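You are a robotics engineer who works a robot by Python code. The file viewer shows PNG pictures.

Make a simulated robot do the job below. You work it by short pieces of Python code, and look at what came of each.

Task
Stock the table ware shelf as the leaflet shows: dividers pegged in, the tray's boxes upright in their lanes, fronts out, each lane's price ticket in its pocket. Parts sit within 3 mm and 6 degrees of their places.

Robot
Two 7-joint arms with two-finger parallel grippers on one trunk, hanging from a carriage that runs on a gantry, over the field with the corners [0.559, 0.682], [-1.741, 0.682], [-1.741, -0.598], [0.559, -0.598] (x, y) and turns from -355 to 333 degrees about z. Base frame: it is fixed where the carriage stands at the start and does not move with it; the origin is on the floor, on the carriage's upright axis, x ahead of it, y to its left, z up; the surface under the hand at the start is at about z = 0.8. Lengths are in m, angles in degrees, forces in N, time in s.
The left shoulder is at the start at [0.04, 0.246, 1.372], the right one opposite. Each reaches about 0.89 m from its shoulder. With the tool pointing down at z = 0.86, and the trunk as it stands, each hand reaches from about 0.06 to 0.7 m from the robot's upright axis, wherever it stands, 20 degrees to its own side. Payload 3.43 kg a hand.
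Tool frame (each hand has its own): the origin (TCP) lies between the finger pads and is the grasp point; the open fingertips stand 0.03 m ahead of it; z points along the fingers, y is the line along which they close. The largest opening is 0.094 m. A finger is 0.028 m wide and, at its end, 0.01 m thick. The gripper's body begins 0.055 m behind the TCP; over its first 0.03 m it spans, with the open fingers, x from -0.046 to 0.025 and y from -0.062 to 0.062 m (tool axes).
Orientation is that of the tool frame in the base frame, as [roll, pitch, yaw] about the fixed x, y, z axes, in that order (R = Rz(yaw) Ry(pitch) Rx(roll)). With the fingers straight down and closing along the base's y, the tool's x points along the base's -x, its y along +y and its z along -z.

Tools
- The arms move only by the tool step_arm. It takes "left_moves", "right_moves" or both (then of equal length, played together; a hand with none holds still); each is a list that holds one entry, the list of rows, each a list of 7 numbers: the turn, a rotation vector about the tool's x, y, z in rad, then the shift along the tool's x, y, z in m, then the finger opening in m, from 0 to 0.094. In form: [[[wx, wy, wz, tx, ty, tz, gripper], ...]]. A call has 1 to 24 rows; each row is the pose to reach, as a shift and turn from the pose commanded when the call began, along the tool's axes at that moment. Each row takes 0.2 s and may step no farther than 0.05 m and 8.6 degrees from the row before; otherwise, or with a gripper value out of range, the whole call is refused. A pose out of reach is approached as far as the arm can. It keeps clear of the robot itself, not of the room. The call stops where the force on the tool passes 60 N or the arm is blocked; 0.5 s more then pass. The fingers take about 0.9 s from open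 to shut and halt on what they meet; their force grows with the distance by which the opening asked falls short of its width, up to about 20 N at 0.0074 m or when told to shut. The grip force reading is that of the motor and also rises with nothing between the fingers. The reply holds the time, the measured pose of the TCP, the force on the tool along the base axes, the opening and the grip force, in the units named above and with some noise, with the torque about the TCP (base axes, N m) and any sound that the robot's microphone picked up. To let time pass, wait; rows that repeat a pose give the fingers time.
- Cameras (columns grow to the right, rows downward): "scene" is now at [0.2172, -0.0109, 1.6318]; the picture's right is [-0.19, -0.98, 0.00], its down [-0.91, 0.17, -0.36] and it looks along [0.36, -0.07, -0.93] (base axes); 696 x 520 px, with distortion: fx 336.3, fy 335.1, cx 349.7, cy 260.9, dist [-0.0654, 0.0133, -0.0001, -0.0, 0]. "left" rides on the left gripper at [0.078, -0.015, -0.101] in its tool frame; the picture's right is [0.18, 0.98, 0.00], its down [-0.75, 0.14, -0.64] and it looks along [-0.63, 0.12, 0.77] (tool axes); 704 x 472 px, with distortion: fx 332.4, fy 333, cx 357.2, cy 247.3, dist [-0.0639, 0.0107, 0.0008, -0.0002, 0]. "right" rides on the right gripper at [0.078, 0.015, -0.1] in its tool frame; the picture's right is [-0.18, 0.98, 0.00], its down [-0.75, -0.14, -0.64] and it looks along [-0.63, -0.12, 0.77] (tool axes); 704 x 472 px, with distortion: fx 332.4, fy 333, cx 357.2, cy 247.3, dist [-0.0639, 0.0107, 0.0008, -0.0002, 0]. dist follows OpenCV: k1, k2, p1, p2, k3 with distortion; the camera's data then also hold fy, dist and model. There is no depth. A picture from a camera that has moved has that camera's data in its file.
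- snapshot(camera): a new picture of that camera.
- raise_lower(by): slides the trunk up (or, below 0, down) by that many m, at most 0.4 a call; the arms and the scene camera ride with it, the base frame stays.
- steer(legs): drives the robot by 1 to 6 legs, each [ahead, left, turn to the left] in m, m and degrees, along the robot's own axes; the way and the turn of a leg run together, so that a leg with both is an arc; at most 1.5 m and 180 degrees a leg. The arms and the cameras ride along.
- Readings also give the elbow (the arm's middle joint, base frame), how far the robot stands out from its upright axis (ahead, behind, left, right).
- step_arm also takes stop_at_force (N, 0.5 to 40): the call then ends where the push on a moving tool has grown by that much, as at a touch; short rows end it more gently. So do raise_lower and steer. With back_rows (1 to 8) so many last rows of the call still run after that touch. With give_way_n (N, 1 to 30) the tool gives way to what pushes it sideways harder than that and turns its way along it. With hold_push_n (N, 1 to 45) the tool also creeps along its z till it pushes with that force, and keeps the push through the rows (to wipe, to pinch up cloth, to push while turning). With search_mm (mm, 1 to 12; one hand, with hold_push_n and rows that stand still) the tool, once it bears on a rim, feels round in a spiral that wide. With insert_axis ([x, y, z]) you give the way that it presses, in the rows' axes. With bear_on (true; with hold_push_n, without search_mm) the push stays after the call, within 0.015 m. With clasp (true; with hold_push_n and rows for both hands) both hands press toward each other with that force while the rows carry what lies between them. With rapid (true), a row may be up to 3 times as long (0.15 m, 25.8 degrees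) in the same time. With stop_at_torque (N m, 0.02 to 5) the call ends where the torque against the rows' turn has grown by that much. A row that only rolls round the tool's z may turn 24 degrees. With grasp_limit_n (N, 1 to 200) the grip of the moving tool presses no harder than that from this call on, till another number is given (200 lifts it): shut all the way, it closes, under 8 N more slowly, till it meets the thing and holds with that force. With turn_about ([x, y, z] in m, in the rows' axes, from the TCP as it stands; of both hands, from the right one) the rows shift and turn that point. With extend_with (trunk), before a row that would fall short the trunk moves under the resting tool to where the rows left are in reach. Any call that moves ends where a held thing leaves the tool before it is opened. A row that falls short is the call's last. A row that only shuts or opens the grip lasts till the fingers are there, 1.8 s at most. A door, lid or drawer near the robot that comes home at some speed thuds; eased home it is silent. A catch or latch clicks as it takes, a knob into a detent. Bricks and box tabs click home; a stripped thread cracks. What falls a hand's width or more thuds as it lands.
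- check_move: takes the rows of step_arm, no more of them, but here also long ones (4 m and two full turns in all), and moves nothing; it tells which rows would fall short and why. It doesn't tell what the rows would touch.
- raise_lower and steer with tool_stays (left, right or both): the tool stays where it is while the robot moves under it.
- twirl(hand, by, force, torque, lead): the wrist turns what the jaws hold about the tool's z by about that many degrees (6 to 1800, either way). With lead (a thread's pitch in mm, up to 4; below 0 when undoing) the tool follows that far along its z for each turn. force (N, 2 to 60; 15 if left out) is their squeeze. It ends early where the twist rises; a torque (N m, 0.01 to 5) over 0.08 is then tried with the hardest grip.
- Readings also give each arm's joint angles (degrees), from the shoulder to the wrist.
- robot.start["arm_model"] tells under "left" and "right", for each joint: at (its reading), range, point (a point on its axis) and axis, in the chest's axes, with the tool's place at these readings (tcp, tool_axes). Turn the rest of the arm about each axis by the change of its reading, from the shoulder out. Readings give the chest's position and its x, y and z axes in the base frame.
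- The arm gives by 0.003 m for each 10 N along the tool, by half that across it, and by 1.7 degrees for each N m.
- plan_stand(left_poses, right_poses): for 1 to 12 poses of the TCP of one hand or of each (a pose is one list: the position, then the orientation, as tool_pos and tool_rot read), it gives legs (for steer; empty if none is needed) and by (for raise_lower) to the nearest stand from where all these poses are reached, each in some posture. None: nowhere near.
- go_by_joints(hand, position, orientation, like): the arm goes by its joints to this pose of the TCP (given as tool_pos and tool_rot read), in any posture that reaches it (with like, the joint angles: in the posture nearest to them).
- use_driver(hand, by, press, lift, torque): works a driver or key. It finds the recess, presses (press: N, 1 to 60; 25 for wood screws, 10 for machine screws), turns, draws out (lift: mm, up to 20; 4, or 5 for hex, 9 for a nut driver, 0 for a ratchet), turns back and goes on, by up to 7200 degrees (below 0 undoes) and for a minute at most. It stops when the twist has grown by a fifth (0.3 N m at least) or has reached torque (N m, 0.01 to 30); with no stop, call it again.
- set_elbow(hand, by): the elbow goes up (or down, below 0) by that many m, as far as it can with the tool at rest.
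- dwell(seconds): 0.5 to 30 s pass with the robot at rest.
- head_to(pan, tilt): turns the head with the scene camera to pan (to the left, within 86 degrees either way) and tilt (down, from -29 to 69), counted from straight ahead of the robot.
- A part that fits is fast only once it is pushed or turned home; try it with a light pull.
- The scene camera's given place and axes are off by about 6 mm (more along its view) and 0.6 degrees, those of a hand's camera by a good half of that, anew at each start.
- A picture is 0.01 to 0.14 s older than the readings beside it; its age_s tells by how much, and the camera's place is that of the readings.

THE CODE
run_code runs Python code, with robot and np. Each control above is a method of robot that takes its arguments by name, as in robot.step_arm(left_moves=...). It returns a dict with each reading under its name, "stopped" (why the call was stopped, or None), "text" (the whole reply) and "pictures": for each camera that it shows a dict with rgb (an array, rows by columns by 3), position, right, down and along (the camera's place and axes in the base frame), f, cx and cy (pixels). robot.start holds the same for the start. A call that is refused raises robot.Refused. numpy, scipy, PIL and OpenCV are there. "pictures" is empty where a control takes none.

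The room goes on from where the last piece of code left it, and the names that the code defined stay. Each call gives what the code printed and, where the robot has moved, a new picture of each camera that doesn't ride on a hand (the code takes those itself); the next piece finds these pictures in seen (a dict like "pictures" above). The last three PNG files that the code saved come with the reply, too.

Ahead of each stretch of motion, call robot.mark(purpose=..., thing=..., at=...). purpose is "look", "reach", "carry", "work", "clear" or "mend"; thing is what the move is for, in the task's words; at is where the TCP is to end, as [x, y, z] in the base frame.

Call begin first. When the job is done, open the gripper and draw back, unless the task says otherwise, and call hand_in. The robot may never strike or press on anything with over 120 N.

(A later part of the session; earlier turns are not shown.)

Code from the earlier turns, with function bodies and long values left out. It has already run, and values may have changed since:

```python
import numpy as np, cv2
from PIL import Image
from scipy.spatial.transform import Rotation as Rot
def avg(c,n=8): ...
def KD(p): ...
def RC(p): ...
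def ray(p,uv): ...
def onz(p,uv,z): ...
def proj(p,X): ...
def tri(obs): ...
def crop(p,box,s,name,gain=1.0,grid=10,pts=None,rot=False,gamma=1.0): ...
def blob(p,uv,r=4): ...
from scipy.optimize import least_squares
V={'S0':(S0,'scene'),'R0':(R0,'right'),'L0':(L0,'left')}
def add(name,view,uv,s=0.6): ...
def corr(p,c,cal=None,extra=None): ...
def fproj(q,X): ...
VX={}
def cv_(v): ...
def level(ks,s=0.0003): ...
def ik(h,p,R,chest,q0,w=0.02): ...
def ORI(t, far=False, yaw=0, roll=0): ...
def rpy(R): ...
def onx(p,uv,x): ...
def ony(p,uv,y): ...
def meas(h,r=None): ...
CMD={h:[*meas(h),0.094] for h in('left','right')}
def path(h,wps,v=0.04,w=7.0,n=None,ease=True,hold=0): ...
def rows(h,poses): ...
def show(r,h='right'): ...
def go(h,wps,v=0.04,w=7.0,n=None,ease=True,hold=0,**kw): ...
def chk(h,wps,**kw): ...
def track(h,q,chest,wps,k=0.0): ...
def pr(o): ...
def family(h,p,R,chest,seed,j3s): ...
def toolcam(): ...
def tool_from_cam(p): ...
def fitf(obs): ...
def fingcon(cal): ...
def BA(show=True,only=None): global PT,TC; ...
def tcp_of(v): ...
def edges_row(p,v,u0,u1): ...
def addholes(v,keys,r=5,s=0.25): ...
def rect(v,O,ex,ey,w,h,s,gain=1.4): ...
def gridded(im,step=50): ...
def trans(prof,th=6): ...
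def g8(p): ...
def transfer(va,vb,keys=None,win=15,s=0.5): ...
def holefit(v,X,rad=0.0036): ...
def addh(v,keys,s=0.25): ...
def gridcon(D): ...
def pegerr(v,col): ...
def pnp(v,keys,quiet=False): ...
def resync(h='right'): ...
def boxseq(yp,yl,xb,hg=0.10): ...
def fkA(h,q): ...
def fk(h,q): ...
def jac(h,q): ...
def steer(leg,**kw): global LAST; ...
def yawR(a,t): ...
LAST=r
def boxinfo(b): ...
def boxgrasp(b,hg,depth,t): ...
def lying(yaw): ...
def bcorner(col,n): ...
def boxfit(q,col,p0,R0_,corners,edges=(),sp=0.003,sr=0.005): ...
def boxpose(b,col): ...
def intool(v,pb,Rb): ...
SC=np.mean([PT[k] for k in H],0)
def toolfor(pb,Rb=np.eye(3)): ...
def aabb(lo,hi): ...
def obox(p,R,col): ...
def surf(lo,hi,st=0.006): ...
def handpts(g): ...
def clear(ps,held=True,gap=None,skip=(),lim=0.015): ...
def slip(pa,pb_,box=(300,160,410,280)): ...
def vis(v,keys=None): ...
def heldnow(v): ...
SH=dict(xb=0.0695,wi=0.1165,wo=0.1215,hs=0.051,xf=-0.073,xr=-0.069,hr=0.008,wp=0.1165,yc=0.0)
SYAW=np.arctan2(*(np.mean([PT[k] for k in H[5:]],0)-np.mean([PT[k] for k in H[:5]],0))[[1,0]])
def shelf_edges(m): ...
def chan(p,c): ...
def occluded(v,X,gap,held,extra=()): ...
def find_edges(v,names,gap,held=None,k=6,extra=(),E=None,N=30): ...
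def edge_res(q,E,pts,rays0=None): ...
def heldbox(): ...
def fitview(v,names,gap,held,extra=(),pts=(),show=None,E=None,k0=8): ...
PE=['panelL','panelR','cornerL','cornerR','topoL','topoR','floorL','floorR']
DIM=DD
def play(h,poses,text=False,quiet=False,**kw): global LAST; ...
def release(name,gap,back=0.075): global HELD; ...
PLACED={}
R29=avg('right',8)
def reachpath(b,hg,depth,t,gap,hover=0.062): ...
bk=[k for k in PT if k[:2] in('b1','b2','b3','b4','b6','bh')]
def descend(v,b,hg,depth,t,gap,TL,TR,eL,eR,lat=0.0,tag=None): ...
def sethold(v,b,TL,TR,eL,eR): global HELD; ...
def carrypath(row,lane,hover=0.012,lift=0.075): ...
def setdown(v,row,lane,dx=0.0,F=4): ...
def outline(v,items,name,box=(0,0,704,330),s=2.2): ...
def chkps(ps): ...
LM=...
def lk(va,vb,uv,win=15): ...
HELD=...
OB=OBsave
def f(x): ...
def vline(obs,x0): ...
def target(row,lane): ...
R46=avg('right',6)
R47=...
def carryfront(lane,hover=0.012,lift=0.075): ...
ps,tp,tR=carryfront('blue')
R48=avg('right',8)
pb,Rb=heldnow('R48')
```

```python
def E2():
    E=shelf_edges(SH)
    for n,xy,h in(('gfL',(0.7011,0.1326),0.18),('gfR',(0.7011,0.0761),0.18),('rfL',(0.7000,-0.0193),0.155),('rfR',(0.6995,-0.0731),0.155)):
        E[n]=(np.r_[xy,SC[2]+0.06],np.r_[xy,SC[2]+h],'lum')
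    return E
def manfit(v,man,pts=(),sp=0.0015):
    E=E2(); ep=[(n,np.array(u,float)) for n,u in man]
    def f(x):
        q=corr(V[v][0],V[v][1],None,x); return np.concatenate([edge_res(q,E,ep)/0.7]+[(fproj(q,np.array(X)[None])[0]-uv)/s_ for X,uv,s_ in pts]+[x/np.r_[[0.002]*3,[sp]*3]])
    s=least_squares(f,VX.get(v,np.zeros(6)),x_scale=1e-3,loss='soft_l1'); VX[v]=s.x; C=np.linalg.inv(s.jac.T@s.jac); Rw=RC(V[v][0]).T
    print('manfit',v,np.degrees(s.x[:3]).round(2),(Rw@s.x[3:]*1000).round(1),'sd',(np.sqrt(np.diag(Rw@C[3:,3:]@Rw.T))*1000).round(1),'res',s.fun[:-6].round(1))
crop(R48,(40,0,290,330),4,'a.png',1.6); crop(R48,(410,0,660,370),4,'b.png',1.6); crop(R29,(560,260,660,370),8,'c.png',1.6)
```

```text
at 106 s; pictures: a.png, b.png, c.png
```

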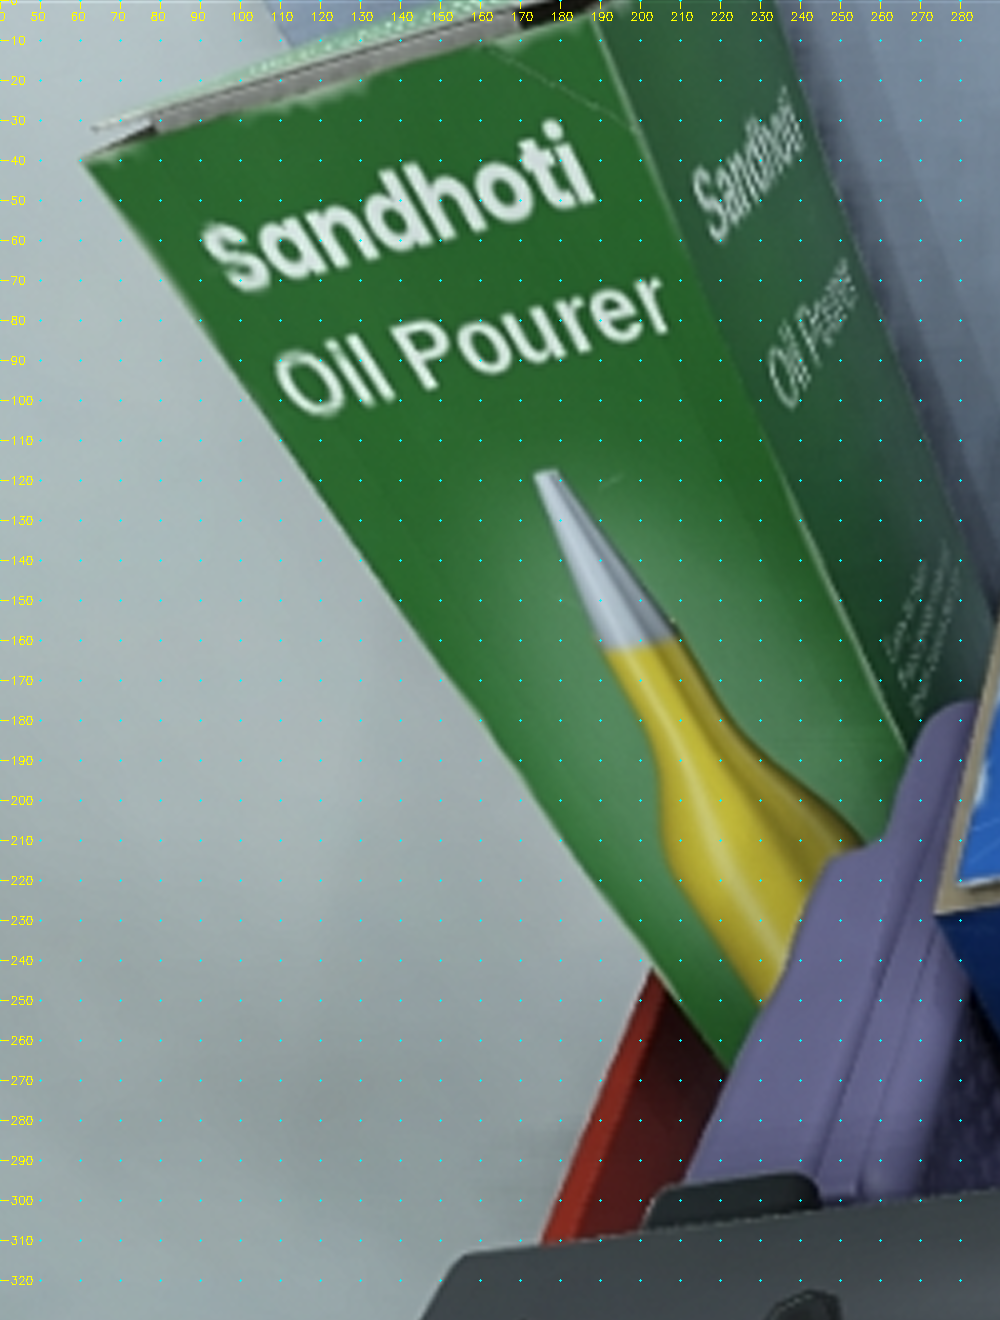

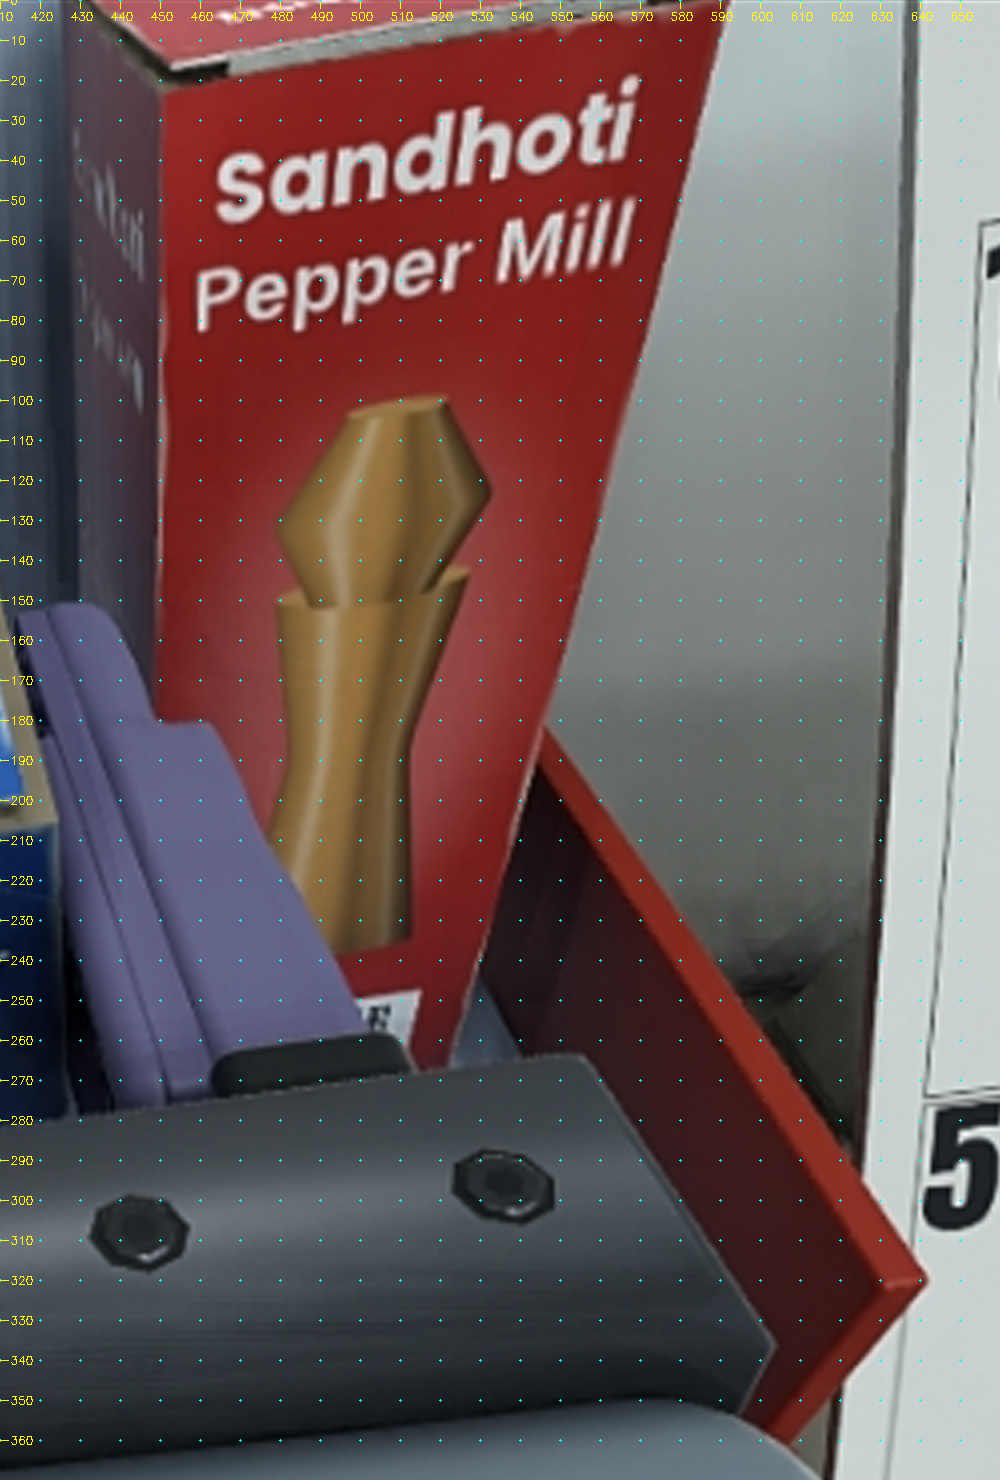

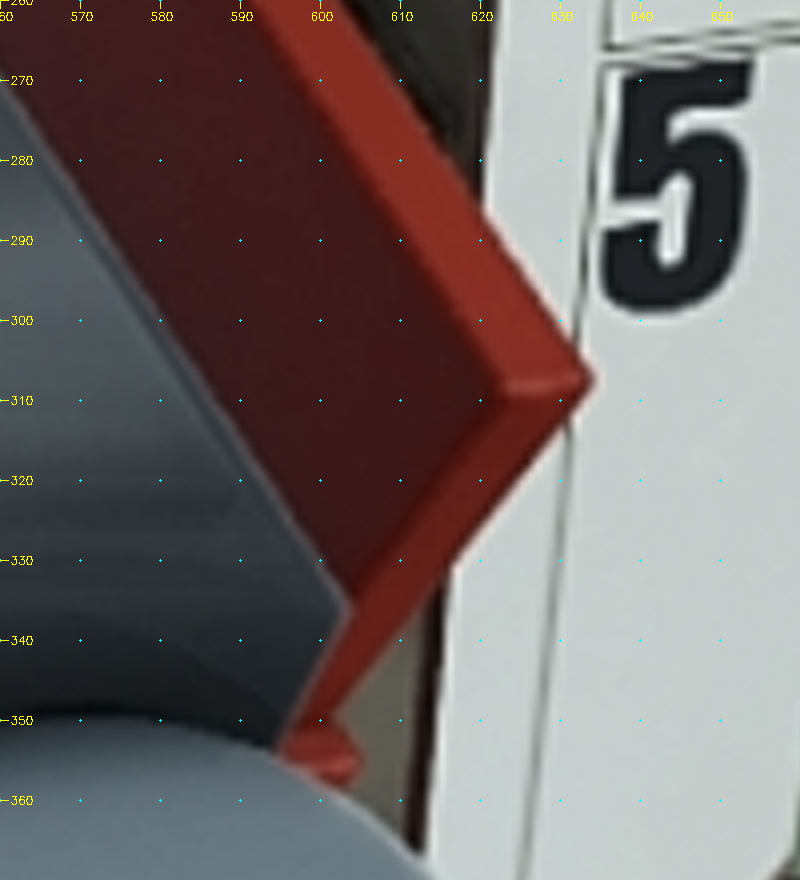

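```python
ow=SC[1]+SH['yc']-SH['wo']
print('corner from R29',onz(cv_('R29'),[(634.5,307.3)],SC[2]+SH['hs']),ow)
for v,u in(('R11',(15.5,115)),('R15',(57.5,108.5)),('R19',(138,71.5))): print(v,onz(cv_(v),[u],SC[2]+SH['hs']))
LM['wallR']=np.array([0.6252,ow,SC[2]+SH['hs']])
manfit('R48',[('gfL',(60,40)),('gfL',(131,140)),('gfL',(202,240)),('gfR',(189,5)),('gfR',(245.5,140)),('rfL',(450.3,22.5)),('rfL',(449,160)),('rfR',(590.5,10)),('rfR',(546,181)),('rfR',(523,262)),('topoL',(202,245)),('topoL',(176,308)),('topoR',(559,200)),('topoR',(627.5,298)),('floorR',(535,255.5))],
 [(LM['wallR'],(642,319.8),1.0),(LM['green_fTL'],(60,40),2.0),(LM['red_fTL'],(450.3,22.5),2.0),(LM['blue_bTR'],(388.5,94.3),1.5)])
pb,Rb=heldnow('R48'); print(((pb-target('front','blue'))*1000).round(1),rpy(Rb).round(2))
```

```text
corner from R29 [[ 0.6261162  -0.09440424  0.96901721]] -0.09400002522466377
R11 [[ 0.62612622 -0.0931209   0.96901721]]
R15 [[ 0.62610532 -0.09340143  0.96901721]]
R19 [[ 0.62607749 -0.09321136  0.96901721]]
manfit R48 [-0.07  0.08  0.05] [-2.2 -0.6  0.1] sd [0.4 0.5 0.5] res [-0.5  0.7  0.6 -0.4 -3.6  0.3  0.6  0.6 -0.1 -0.6  0.9  0.3 -0.5  0.7
 -0.6  1.   2.4  1.1  1.2 -0.3  0.1 -0.5 -0.9]
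[-0.  -2.3 12.8] [-0.02  0.18  0.03]
at 106 s; pictures: none, as the robot has not moved
```

```python
LM['wallR']=np.array([0.6261,-0.0937,SC[2]+SH['hs']])
MAN=[('gfL',(60,40)),('gfL',(131,140)),('gfL',(202,240)),('gfR',(189,5)),('rfL',(450.3,22.5)),('rfL',(449,160)),('rfR',(590.5,10)),('rfR',(546,181)),('rfR',(523,262)),('topoL',(202,245)),('topoL',(176,308)),('topoR',(559,200)),('topoR',(627.5,298)),('floorR',(535,255.5))]
manfit('R48',MAN,[(LM['wallR'],(642,319.8),1.0),(LM['green_fTL'],(60,40),2.0),(LM['red_fTL'],(450.3,22.5),2.0),(LM['blue_bTR'],(388.5,94.3),1.5)])
pb,Rb=heldnow('R48'); print(((pb-target('front','blue'))*1000).round(1),rpy(Rb).round(2))
r=setdown('R48','front','blue')
R49=avg('right',8); V['R49']=(R49,'right'); slip(R48,R49)
def autofit(v,gap,pts=(),names=('gfL','gfR','rfL','rfR','topoL','topoR','panelL','panelR'),show=None):
    E=E2()
    sv={k:OB.pop(k) for k in('green_back','red_back')}
    # the two tall boxes are shrunk so that their own front edges count as visible
    for k,(c,R,hf) in sv.items(): OB[k]=(c+[0.004,0,0],R,hf-[0.004,0.003,0])
    for k in('gfL','rfR'): E[k]=(E[k][0],E[k][1],'blue')
    try: fitview(v,list(names),gap,heldbox(),pts=pts,show=show,E=E,k0=6)
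    finally: OB.update(sv)
crop(R49,(560,240,660,370),6,'b.png',1.6,pts=fproj(cv_('R49'),LM['wallR'][None]))
autofit('R49',0.0536,show='a.png')
pb,Rb=heldnow('R49'); print(((pb-target('front','blue'))*1000).round(1),rpy(Rb).round(2))
```

```text
manfit R48 [-0.03  0.06  0.05] [-2.2 -0.6 -0.1] sd [0.3 0.4 0.4] res [-0.6  0.6  0.5 -0.6  0.1  0.4  0.3 -0.4 -1.   0.8  0.2 -0.7  0.3 -0.8
 -0.2  0.8  1.1  1.1 -0.1 -0.  -0.4 -0.9]
[ 0.1 -2.2 12.7] [-0.    0.14  0.04]
move [ -0.1   2.2 -12.7] tilt 0.19
t 108.4 stop stopped in row 8 (right hand): the force on the tool changed by as much as was asked; the commanded pose now lies on the row's line, as far along as the tool got pos [0.6507, 0.0319, 1.0175] err mm [ 1.5 -0.4  8.2] rot err [0.05 0.06 0.08] F [-0.2, -0.3, 0.3] T [0.05, 0.01, 0.0] gap 0.0533 19.8 q [111.5, 28.5, -133.4, 102.6, -6.8, -63.2, -46.7] chest [-0.0389, 0.1741, 1.1526]
slip px upper [0. 0.] lower [0.   0.01]
fit R49 [-0.2  -0.12 -0.05] [-1.2 -2.1 -1.1] sd [0.2 0.3 0.6] {'gfL': (35, 0.1), 'gfR': (16, -2.0), 'rfL': (19, 0.3), 'rfR': (37, -0.0), 'topoR': (16, -0.0)}
[-0.9  2.1  0.3] [0.11 0.17 0.29]
at 108 s; pictures: scene, b.png, a.png
```

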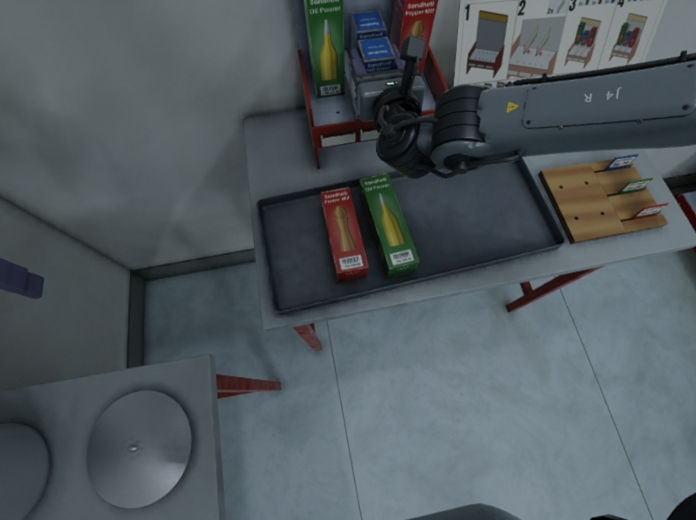

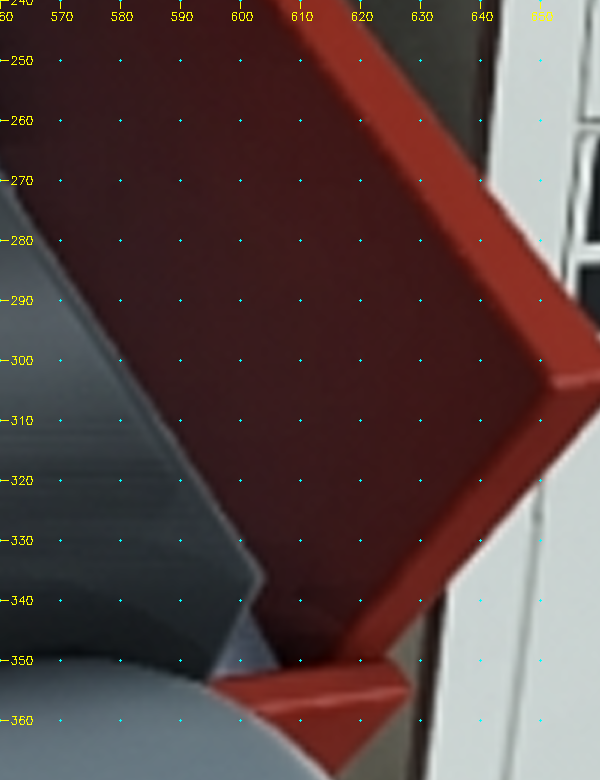

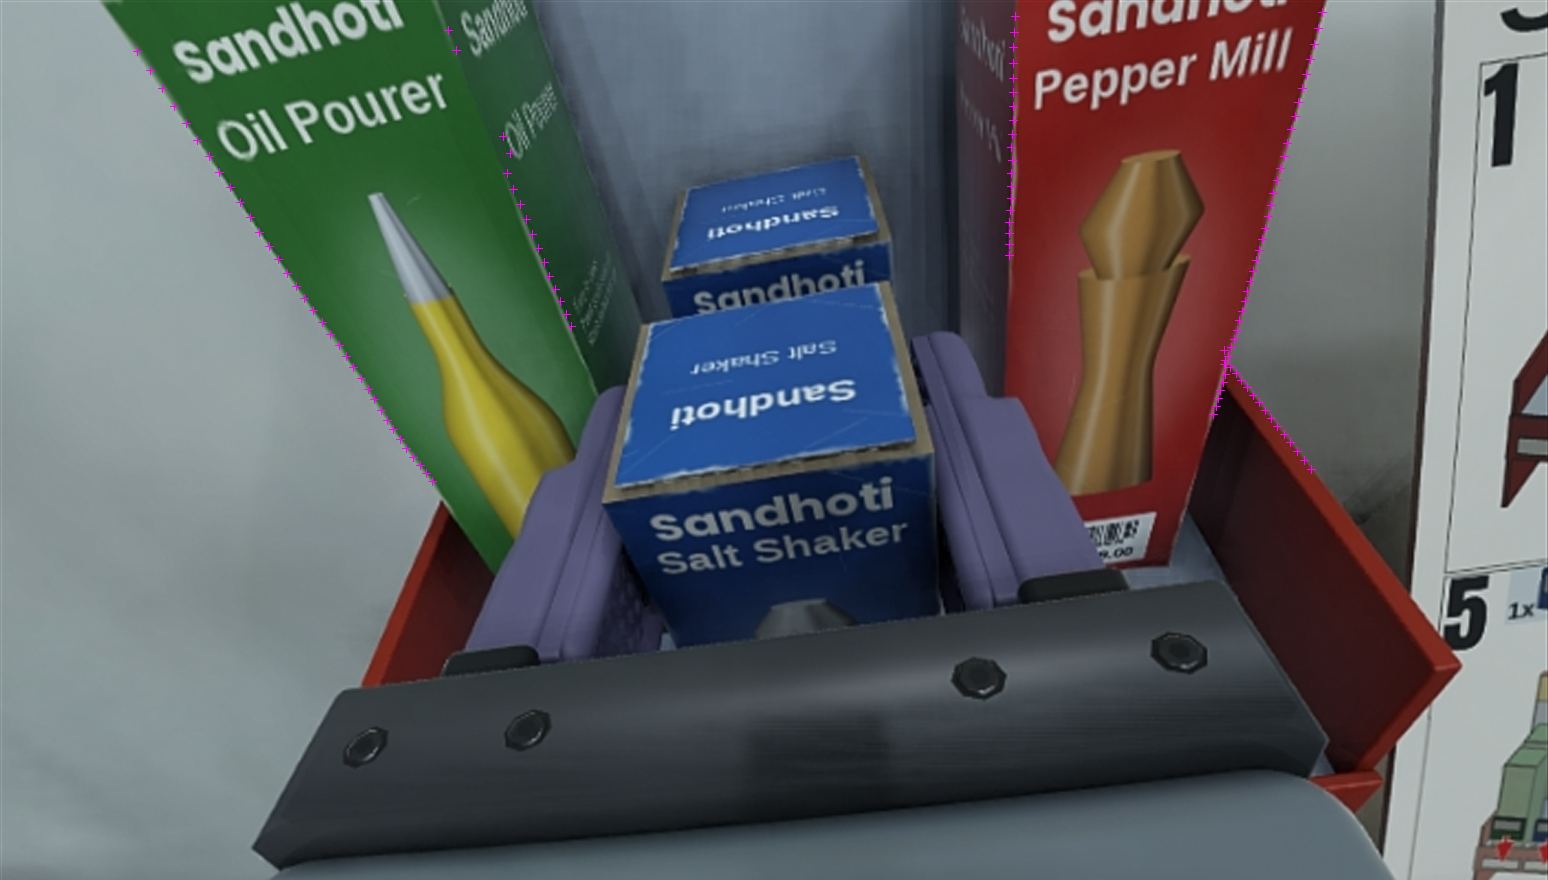

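```python
crop(R49,(285,55,425,165),10,'a.png',1.6,pts=fproj(cv_('R49'),np.array([LM[k] for k in LM if k.startswith('blue')])))
autofit('R49',0.0536,names=('gfL','rfL','rfR','topoL','topoR'),pts=[(LM['wallR'],(664.3,302),1.0)])
pb,Rb=heldnow('R49'); print(((pb-target('front','blue'))*1000).round(1),rpy(Rb).round(2))
```

```text
fit R49 [-0.09 -0.02  0.09] [-1.5 -1.4 -1.1] sd [0.2 0.3 0.5] {'gfL': (35, -0.1), 'rfL': (19, 0.0), 'rfR': (37, 0.0), 'topoR': (16, -0.1)}
[-0.9  2.5  0.5] [0.13 0.09 0.11]
at 108 s; pictures: a.png
```

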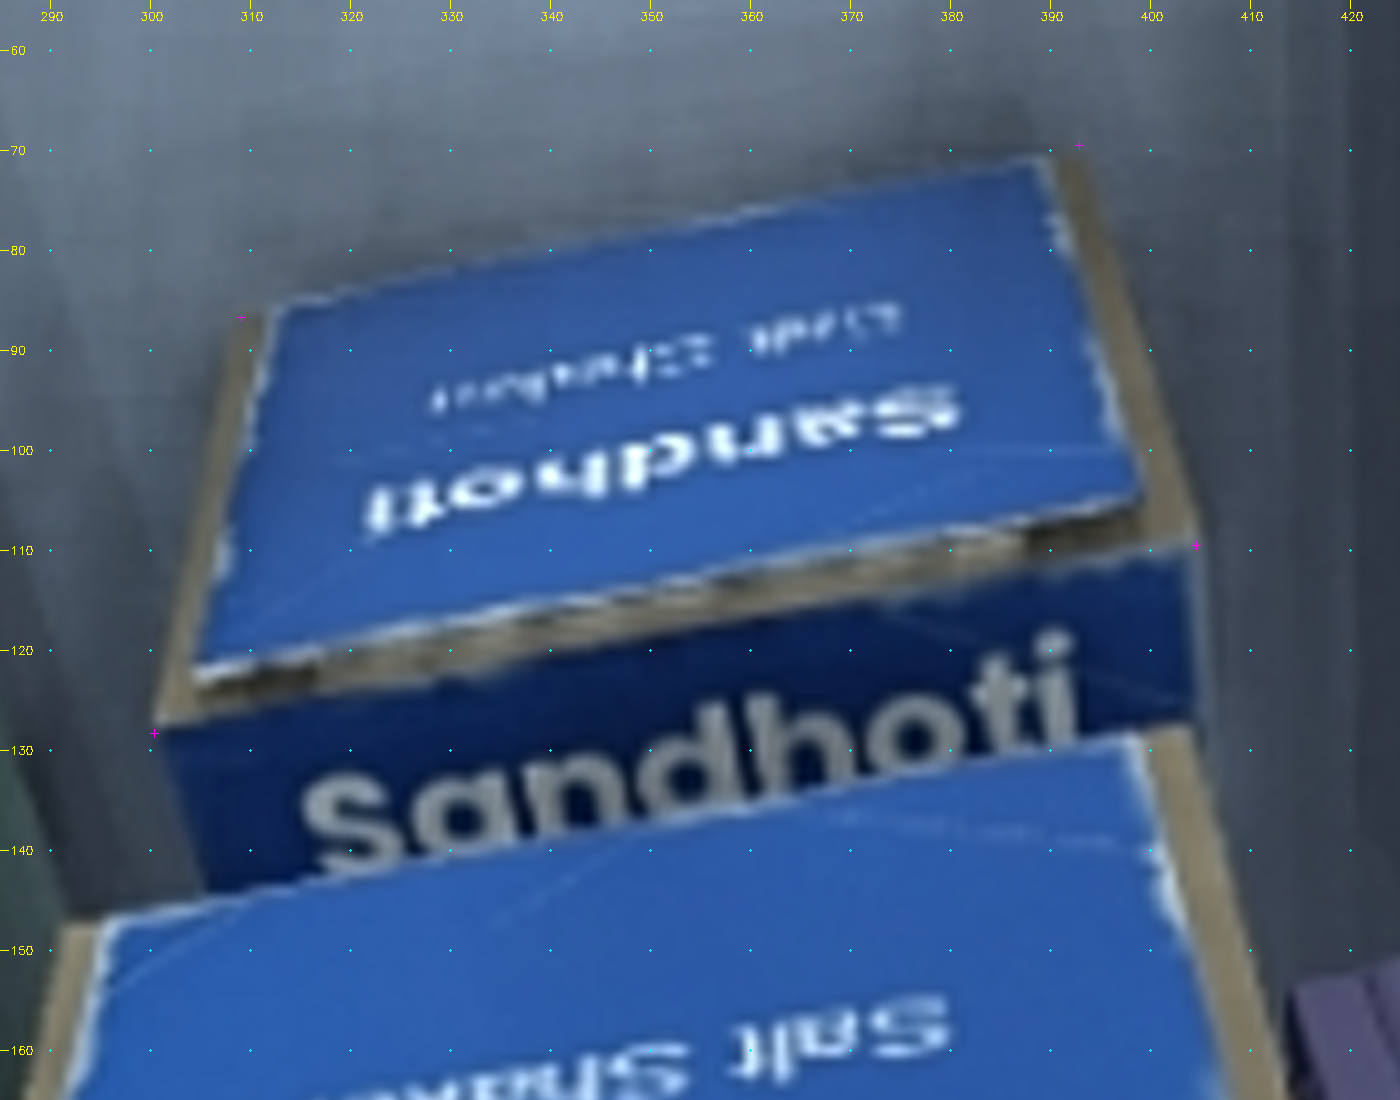

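```python
resync(); p,R,g=CMD['right']
play('right',[(p+[0.0006,-0.0015,0.0002],R,g)])
R50=avg('right',8); V['R50']=(R50,'right'); slip(R49,R50)
u=lk('R49','R50',[(664.3,302),(300.5,127.7),(404.7,108.7)],9); print(u)
autofit('R50',0.0536,names=('gfL','rfL','rfR','topoL','topoR'),pts=[(LM['wallR'],u[0],1.0),(LM['blue_fTL'],u[1],1.0),(LM['blue_fTR'],u[2],1.0)])
pb,Rb=heldnow('R50'); e=pb-target('front','blue'); print((e*1000).round(1),rpy(Rb).round(2))
if np.linalg.norm(e[:2])<0.0013:
    resync(); PLACED['blue_front']=heldnow('R50'); OB['blue_front']=obox(*PLACED['blue_front'],'blue'); HELD={}
    release('blue box (salt shaker), front row',0.068)
    R51=avg('right',8); V['R51']=(R51,'right')
    outline('R51',[('back','red'),('back','blue'),('back','green'),('front','blue')],'a.png')
```

```text
t 109.0 stop None pos [0.6501, 0.0305, 1.017] err mm [-1.2  0.1 -0.7] rot err [-0.    0.26  0.28] F [-1.0, 0.0, -1.8] T [-0.01, 0.0, 0.0] gap 0.0533 20.5 q [111.7, 28.8, -133.6, 102.7, -6.7, -62.8, -46.8] chest [-0.0391, 0.174, 1.1526]
slip px upper [ 0. -0.] lower [-0. -0.]
[[658.4568  304.17084]
 [295.90723 129.38379]
 [400.08997 110.12309]]
fit R50 [-0.13 -0.    0.02] [-1.  -0.5 -0.5] sd [0.2 0.3 0.4] {'gfL': (36, -0.1), 'rfL': (19, -0.0), 'rfR': (37, 0.0), 'topoR': (16, -0.2)}
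[-0.7 -0.1  0.6] [-0.    0.23  0.1 ]
t 110.9 stop None pos [0.5738, 0.0308, 1.0259] err mm [-1.3  0.3  0.9] rot err [-0.01  0.26  0.28] F [0.4, 0.3, 0.2] T [-0.03, -0.02, 0.0] gap 0.0684 0.0 q [114.0, 35.0, -131.8, 118.3, -10.2, -72.7, -47.2] chest [-0.039, 0.174, 1.1527]
at 111 s; pictures: scene, a.png
```

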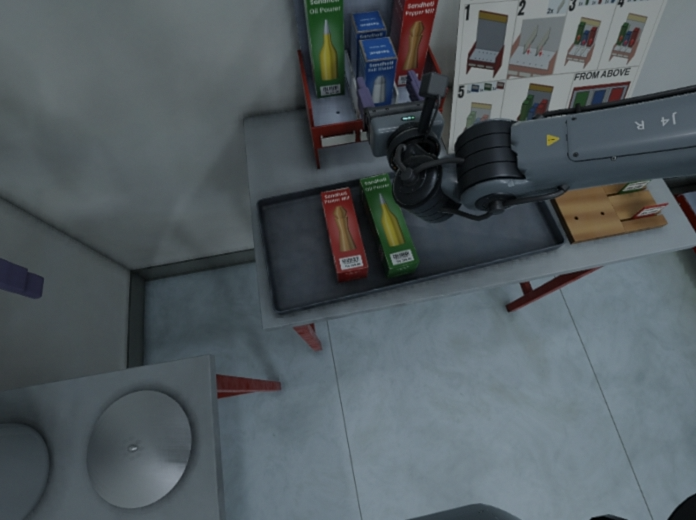

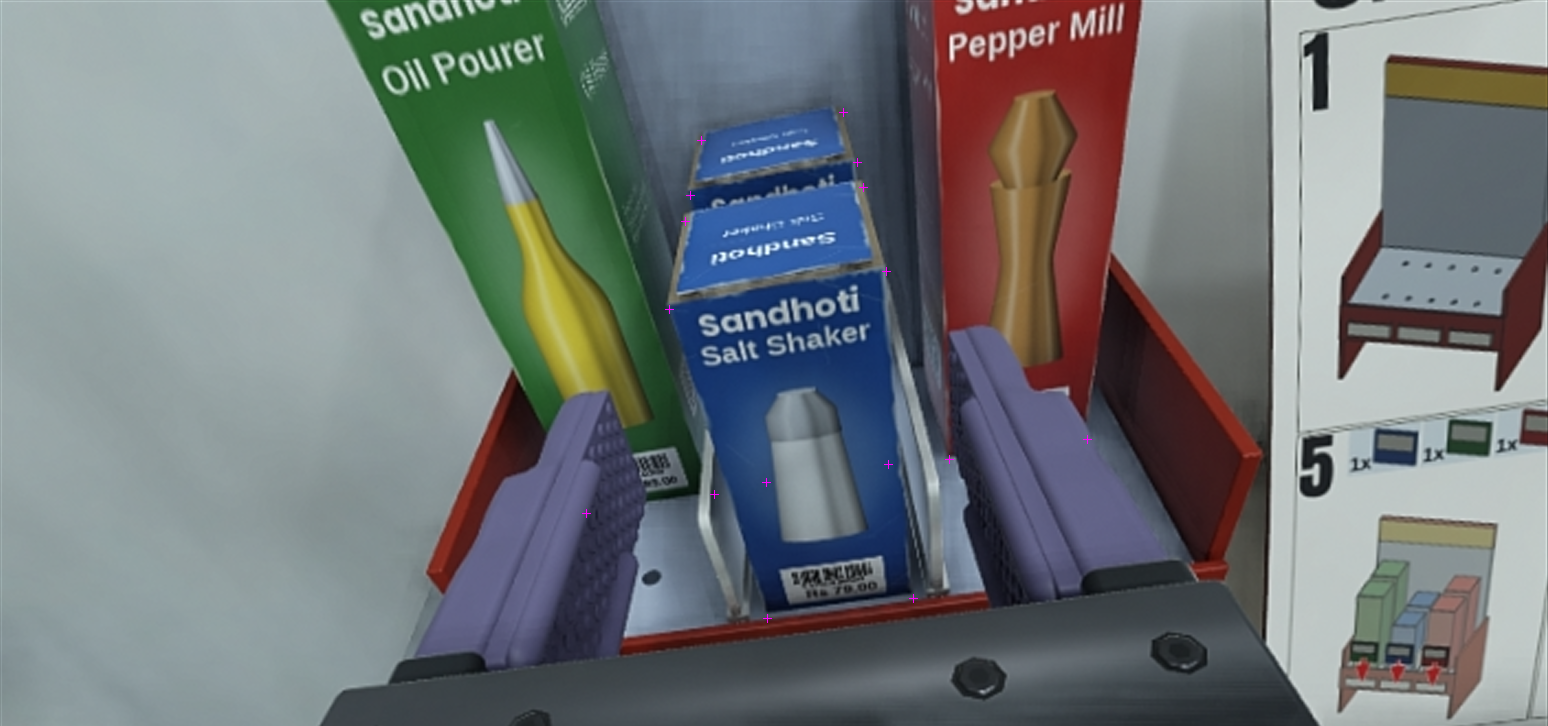

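```python
LM['wallL']=np.array([0.6261,SC[1]+SH['yc']+SH['wo'],SC[2]+SH['hs']])
autofit('R51',0.068,names=('gfL','rfL','rfR','topoL','topoR'),pts=[(PT['F1'],holefit('R51',PT['F1'])[0],0.4),(LM['wallR'],(573.5,205),1.0),(LM['wallL'],(194,259.5),1.0)])
crop(R51,(285,40,440,290),6,'a.png',1.6,pts=fproj(cv_('R51'),np.array([target('front','blue')+bcorner('blue',n) for n in('fTL','fTR','bTL','bTR','fBL','fBR')])))
resync(); ps,g,Rg=reachpath('b3',0.14,0.018,0,0.066)
def reachpath2(b,hg,depth,t,gap,hover=0.062):
    g,Rg=boxgrasp(b,hg,depth,t); p,R,g0=CMD['right']; rv=Rot.from_matrix(R.T@Rg).as_rotvec(); Rs=lambda s:R@Rot.from_rotvec(rv*s).as_matrix()
    wp=[((0.53,p[1]*0.7+g[1]*0.3,p[2]-0.015),Rs(0.35),gap),((g[0]-0.002,p[1]*0.2+g[1]*0.8,0.955),Rs(0.8),gap),(g+[-0.004,0,hover],Rg,gap)]
    return path('right',wp,v=0.04,w=7.8,hold=1),g,Rg
ps,g,Rg=reachpath2('b3',0.14,0.018,0,0.066); print(len(ps),g)
clear(ps+[(g,Rg,0.066)],held=False,lim=0.03)
if chkps(ps+[(g,Rg,0.066)]):
    robot.mark(purpose='reach',thing='green box (oil pourer), front row',at=g.tolist())
```

```text
fit R51 [-0.   -0.08 -0.06] [-2.6 -1.  -0.5] sd [0.2 0.5 0.5] {'gfL': (34, -0.0), 'rfL': (30, -0.2), 'rfR': (35, 0.1), 'topoR': (39, -0.1)}
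14 [0.49792519 0.04752213 0.84153379]
clearances: {'fing-b3': (np.float64(3.0), 15), 'fing-b2': (np.float64(4.8), 15), 'fing-table': (np.float64(7.5), 15), 'cam-rail': (np.float64(22.3), 15), 'cam-d1': (np.float64(23.4), 15), 'cam-blue_front': (np.float64(25.6), 15), 'cam-floor': (np.float64(28.2), 15)}
every row is in reach
at 111 s; pictures: scene, a.png
```

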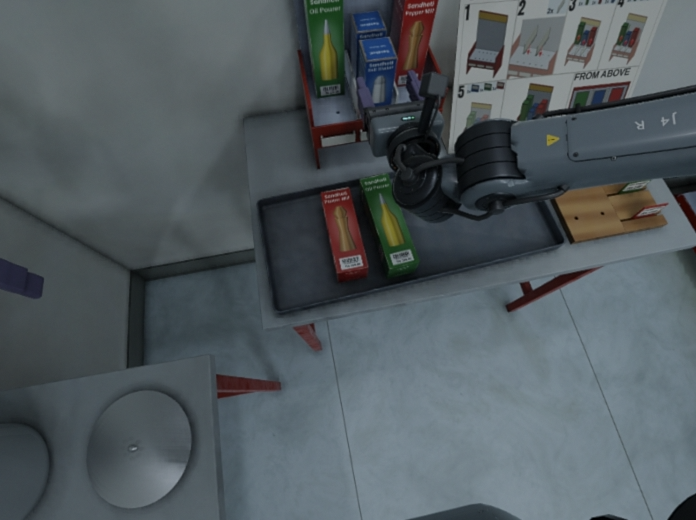

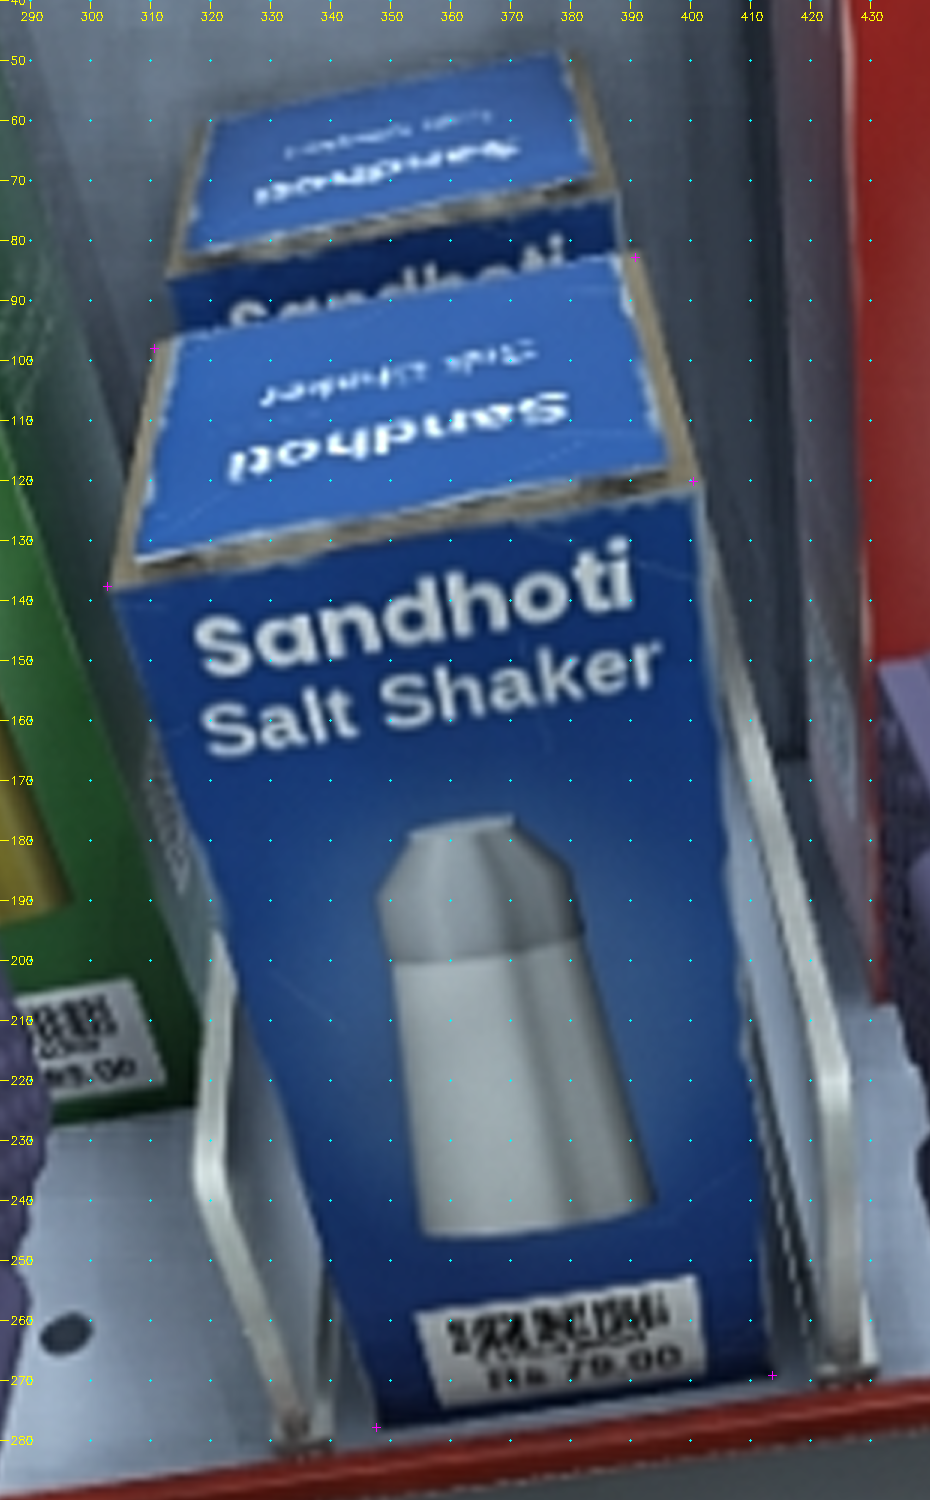

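```python
LM['bf_fTL'],LM['bf_fTR']=onx(cv_('R51'),[(303,138.3),(401.5,121.5)],target('front','blue')[0]-0.02535); print(LM['bf_fTL'],LM['bf_fTR'])
play('right',ps)
R52=avg('right',6); V['R52']=(R52,'right'); print(tcp_of('R52')[0])
crop(R52,(120,30,520,310),4,'a.png',1.5,grid=10,pts=vis('R52',bk))
```

```text
[0.63390098 0.05527526 1.03639154] [0.63390098 0.00447802 1.03601501]
t 114.0 stop None pos [0.4963, 0.0472, 0.9013] err mm [ 2.4 -0.3 -2.2] rot err [0.39 0.13 0.13] F [-0.8, -0.6, -0.1] T [0.0, -0.03, -0.03] gap 0.0663 0.1 q [108.1, 21.0, -115.4, 88.0, -71.6, 17.7, -27.7] chest [-0.0404, 0.1738, 1.1508]
[0.49640091 0.04745698 0.90272752]
at 114 s; pictures: scene, a.png
```

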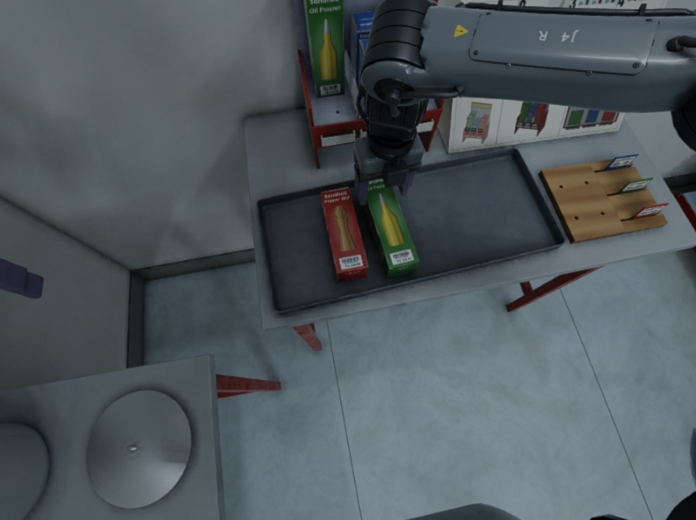

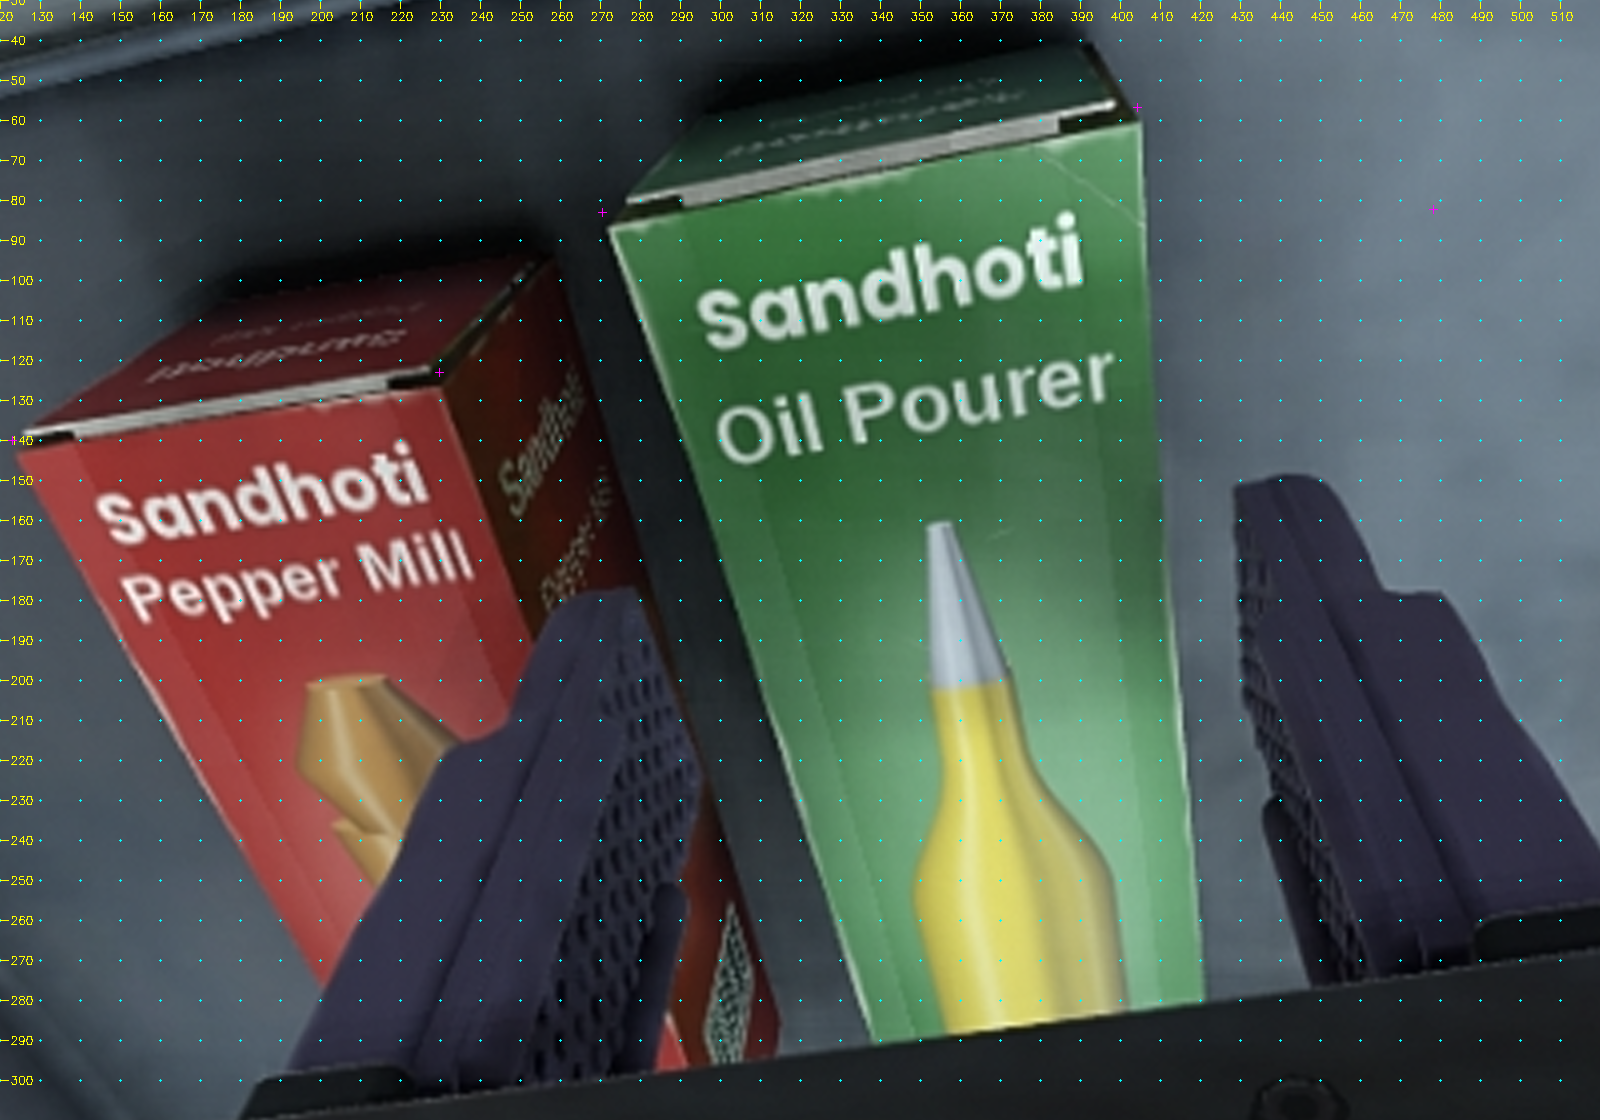

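```python
import inspect
ps=descend('R52','b3',0.14,0.018,0,0.066,(272,87),(405.5,60.3),(338,290),(421.3,280))
print(ps[-1][0])
robot.mark(purpose='reach',thing='green box (Oil Pourer), front row',at=ps[-1][0].tolist())
r=play('right',ps)
R53=avg('right',6); V['R53']=(R53,'right')
crop(R53,(200,40,480,310),5,'a.png',1.3)
Image.fromarray(np.clip(R53['rgb']*1.2,0,255).astype(np.uint8)).save('b.png')
```

```text
boxfit [ 0.02 -0.15  0.06] [-1.2 -0.4  0.4] res [ 0.7 -0.5 -0.7  0.2 -1.2  1.1]
yaw 3.73 move [  0.3  -0.4 -60.8]
[0.49422775 0.04715165 0.84277661]
t 115.5 stop None pos [0.4978, 0.0457, 0.8397] err mm [ 3.6 -1.5 -3.1] rot err [0.14 0.28 0.1 ] F [0.5, -0.4, 0.1] T [-0.01, 0.0, -0.01] gap 0.0663 0.0 q [102.0, 19.9, -117.4, 85.7, -67.7, 13.0, -28.2] chest [-0.0403, 0.1739, 1.1508]
at 116 s; pictures: scene, a.png, b.png
```

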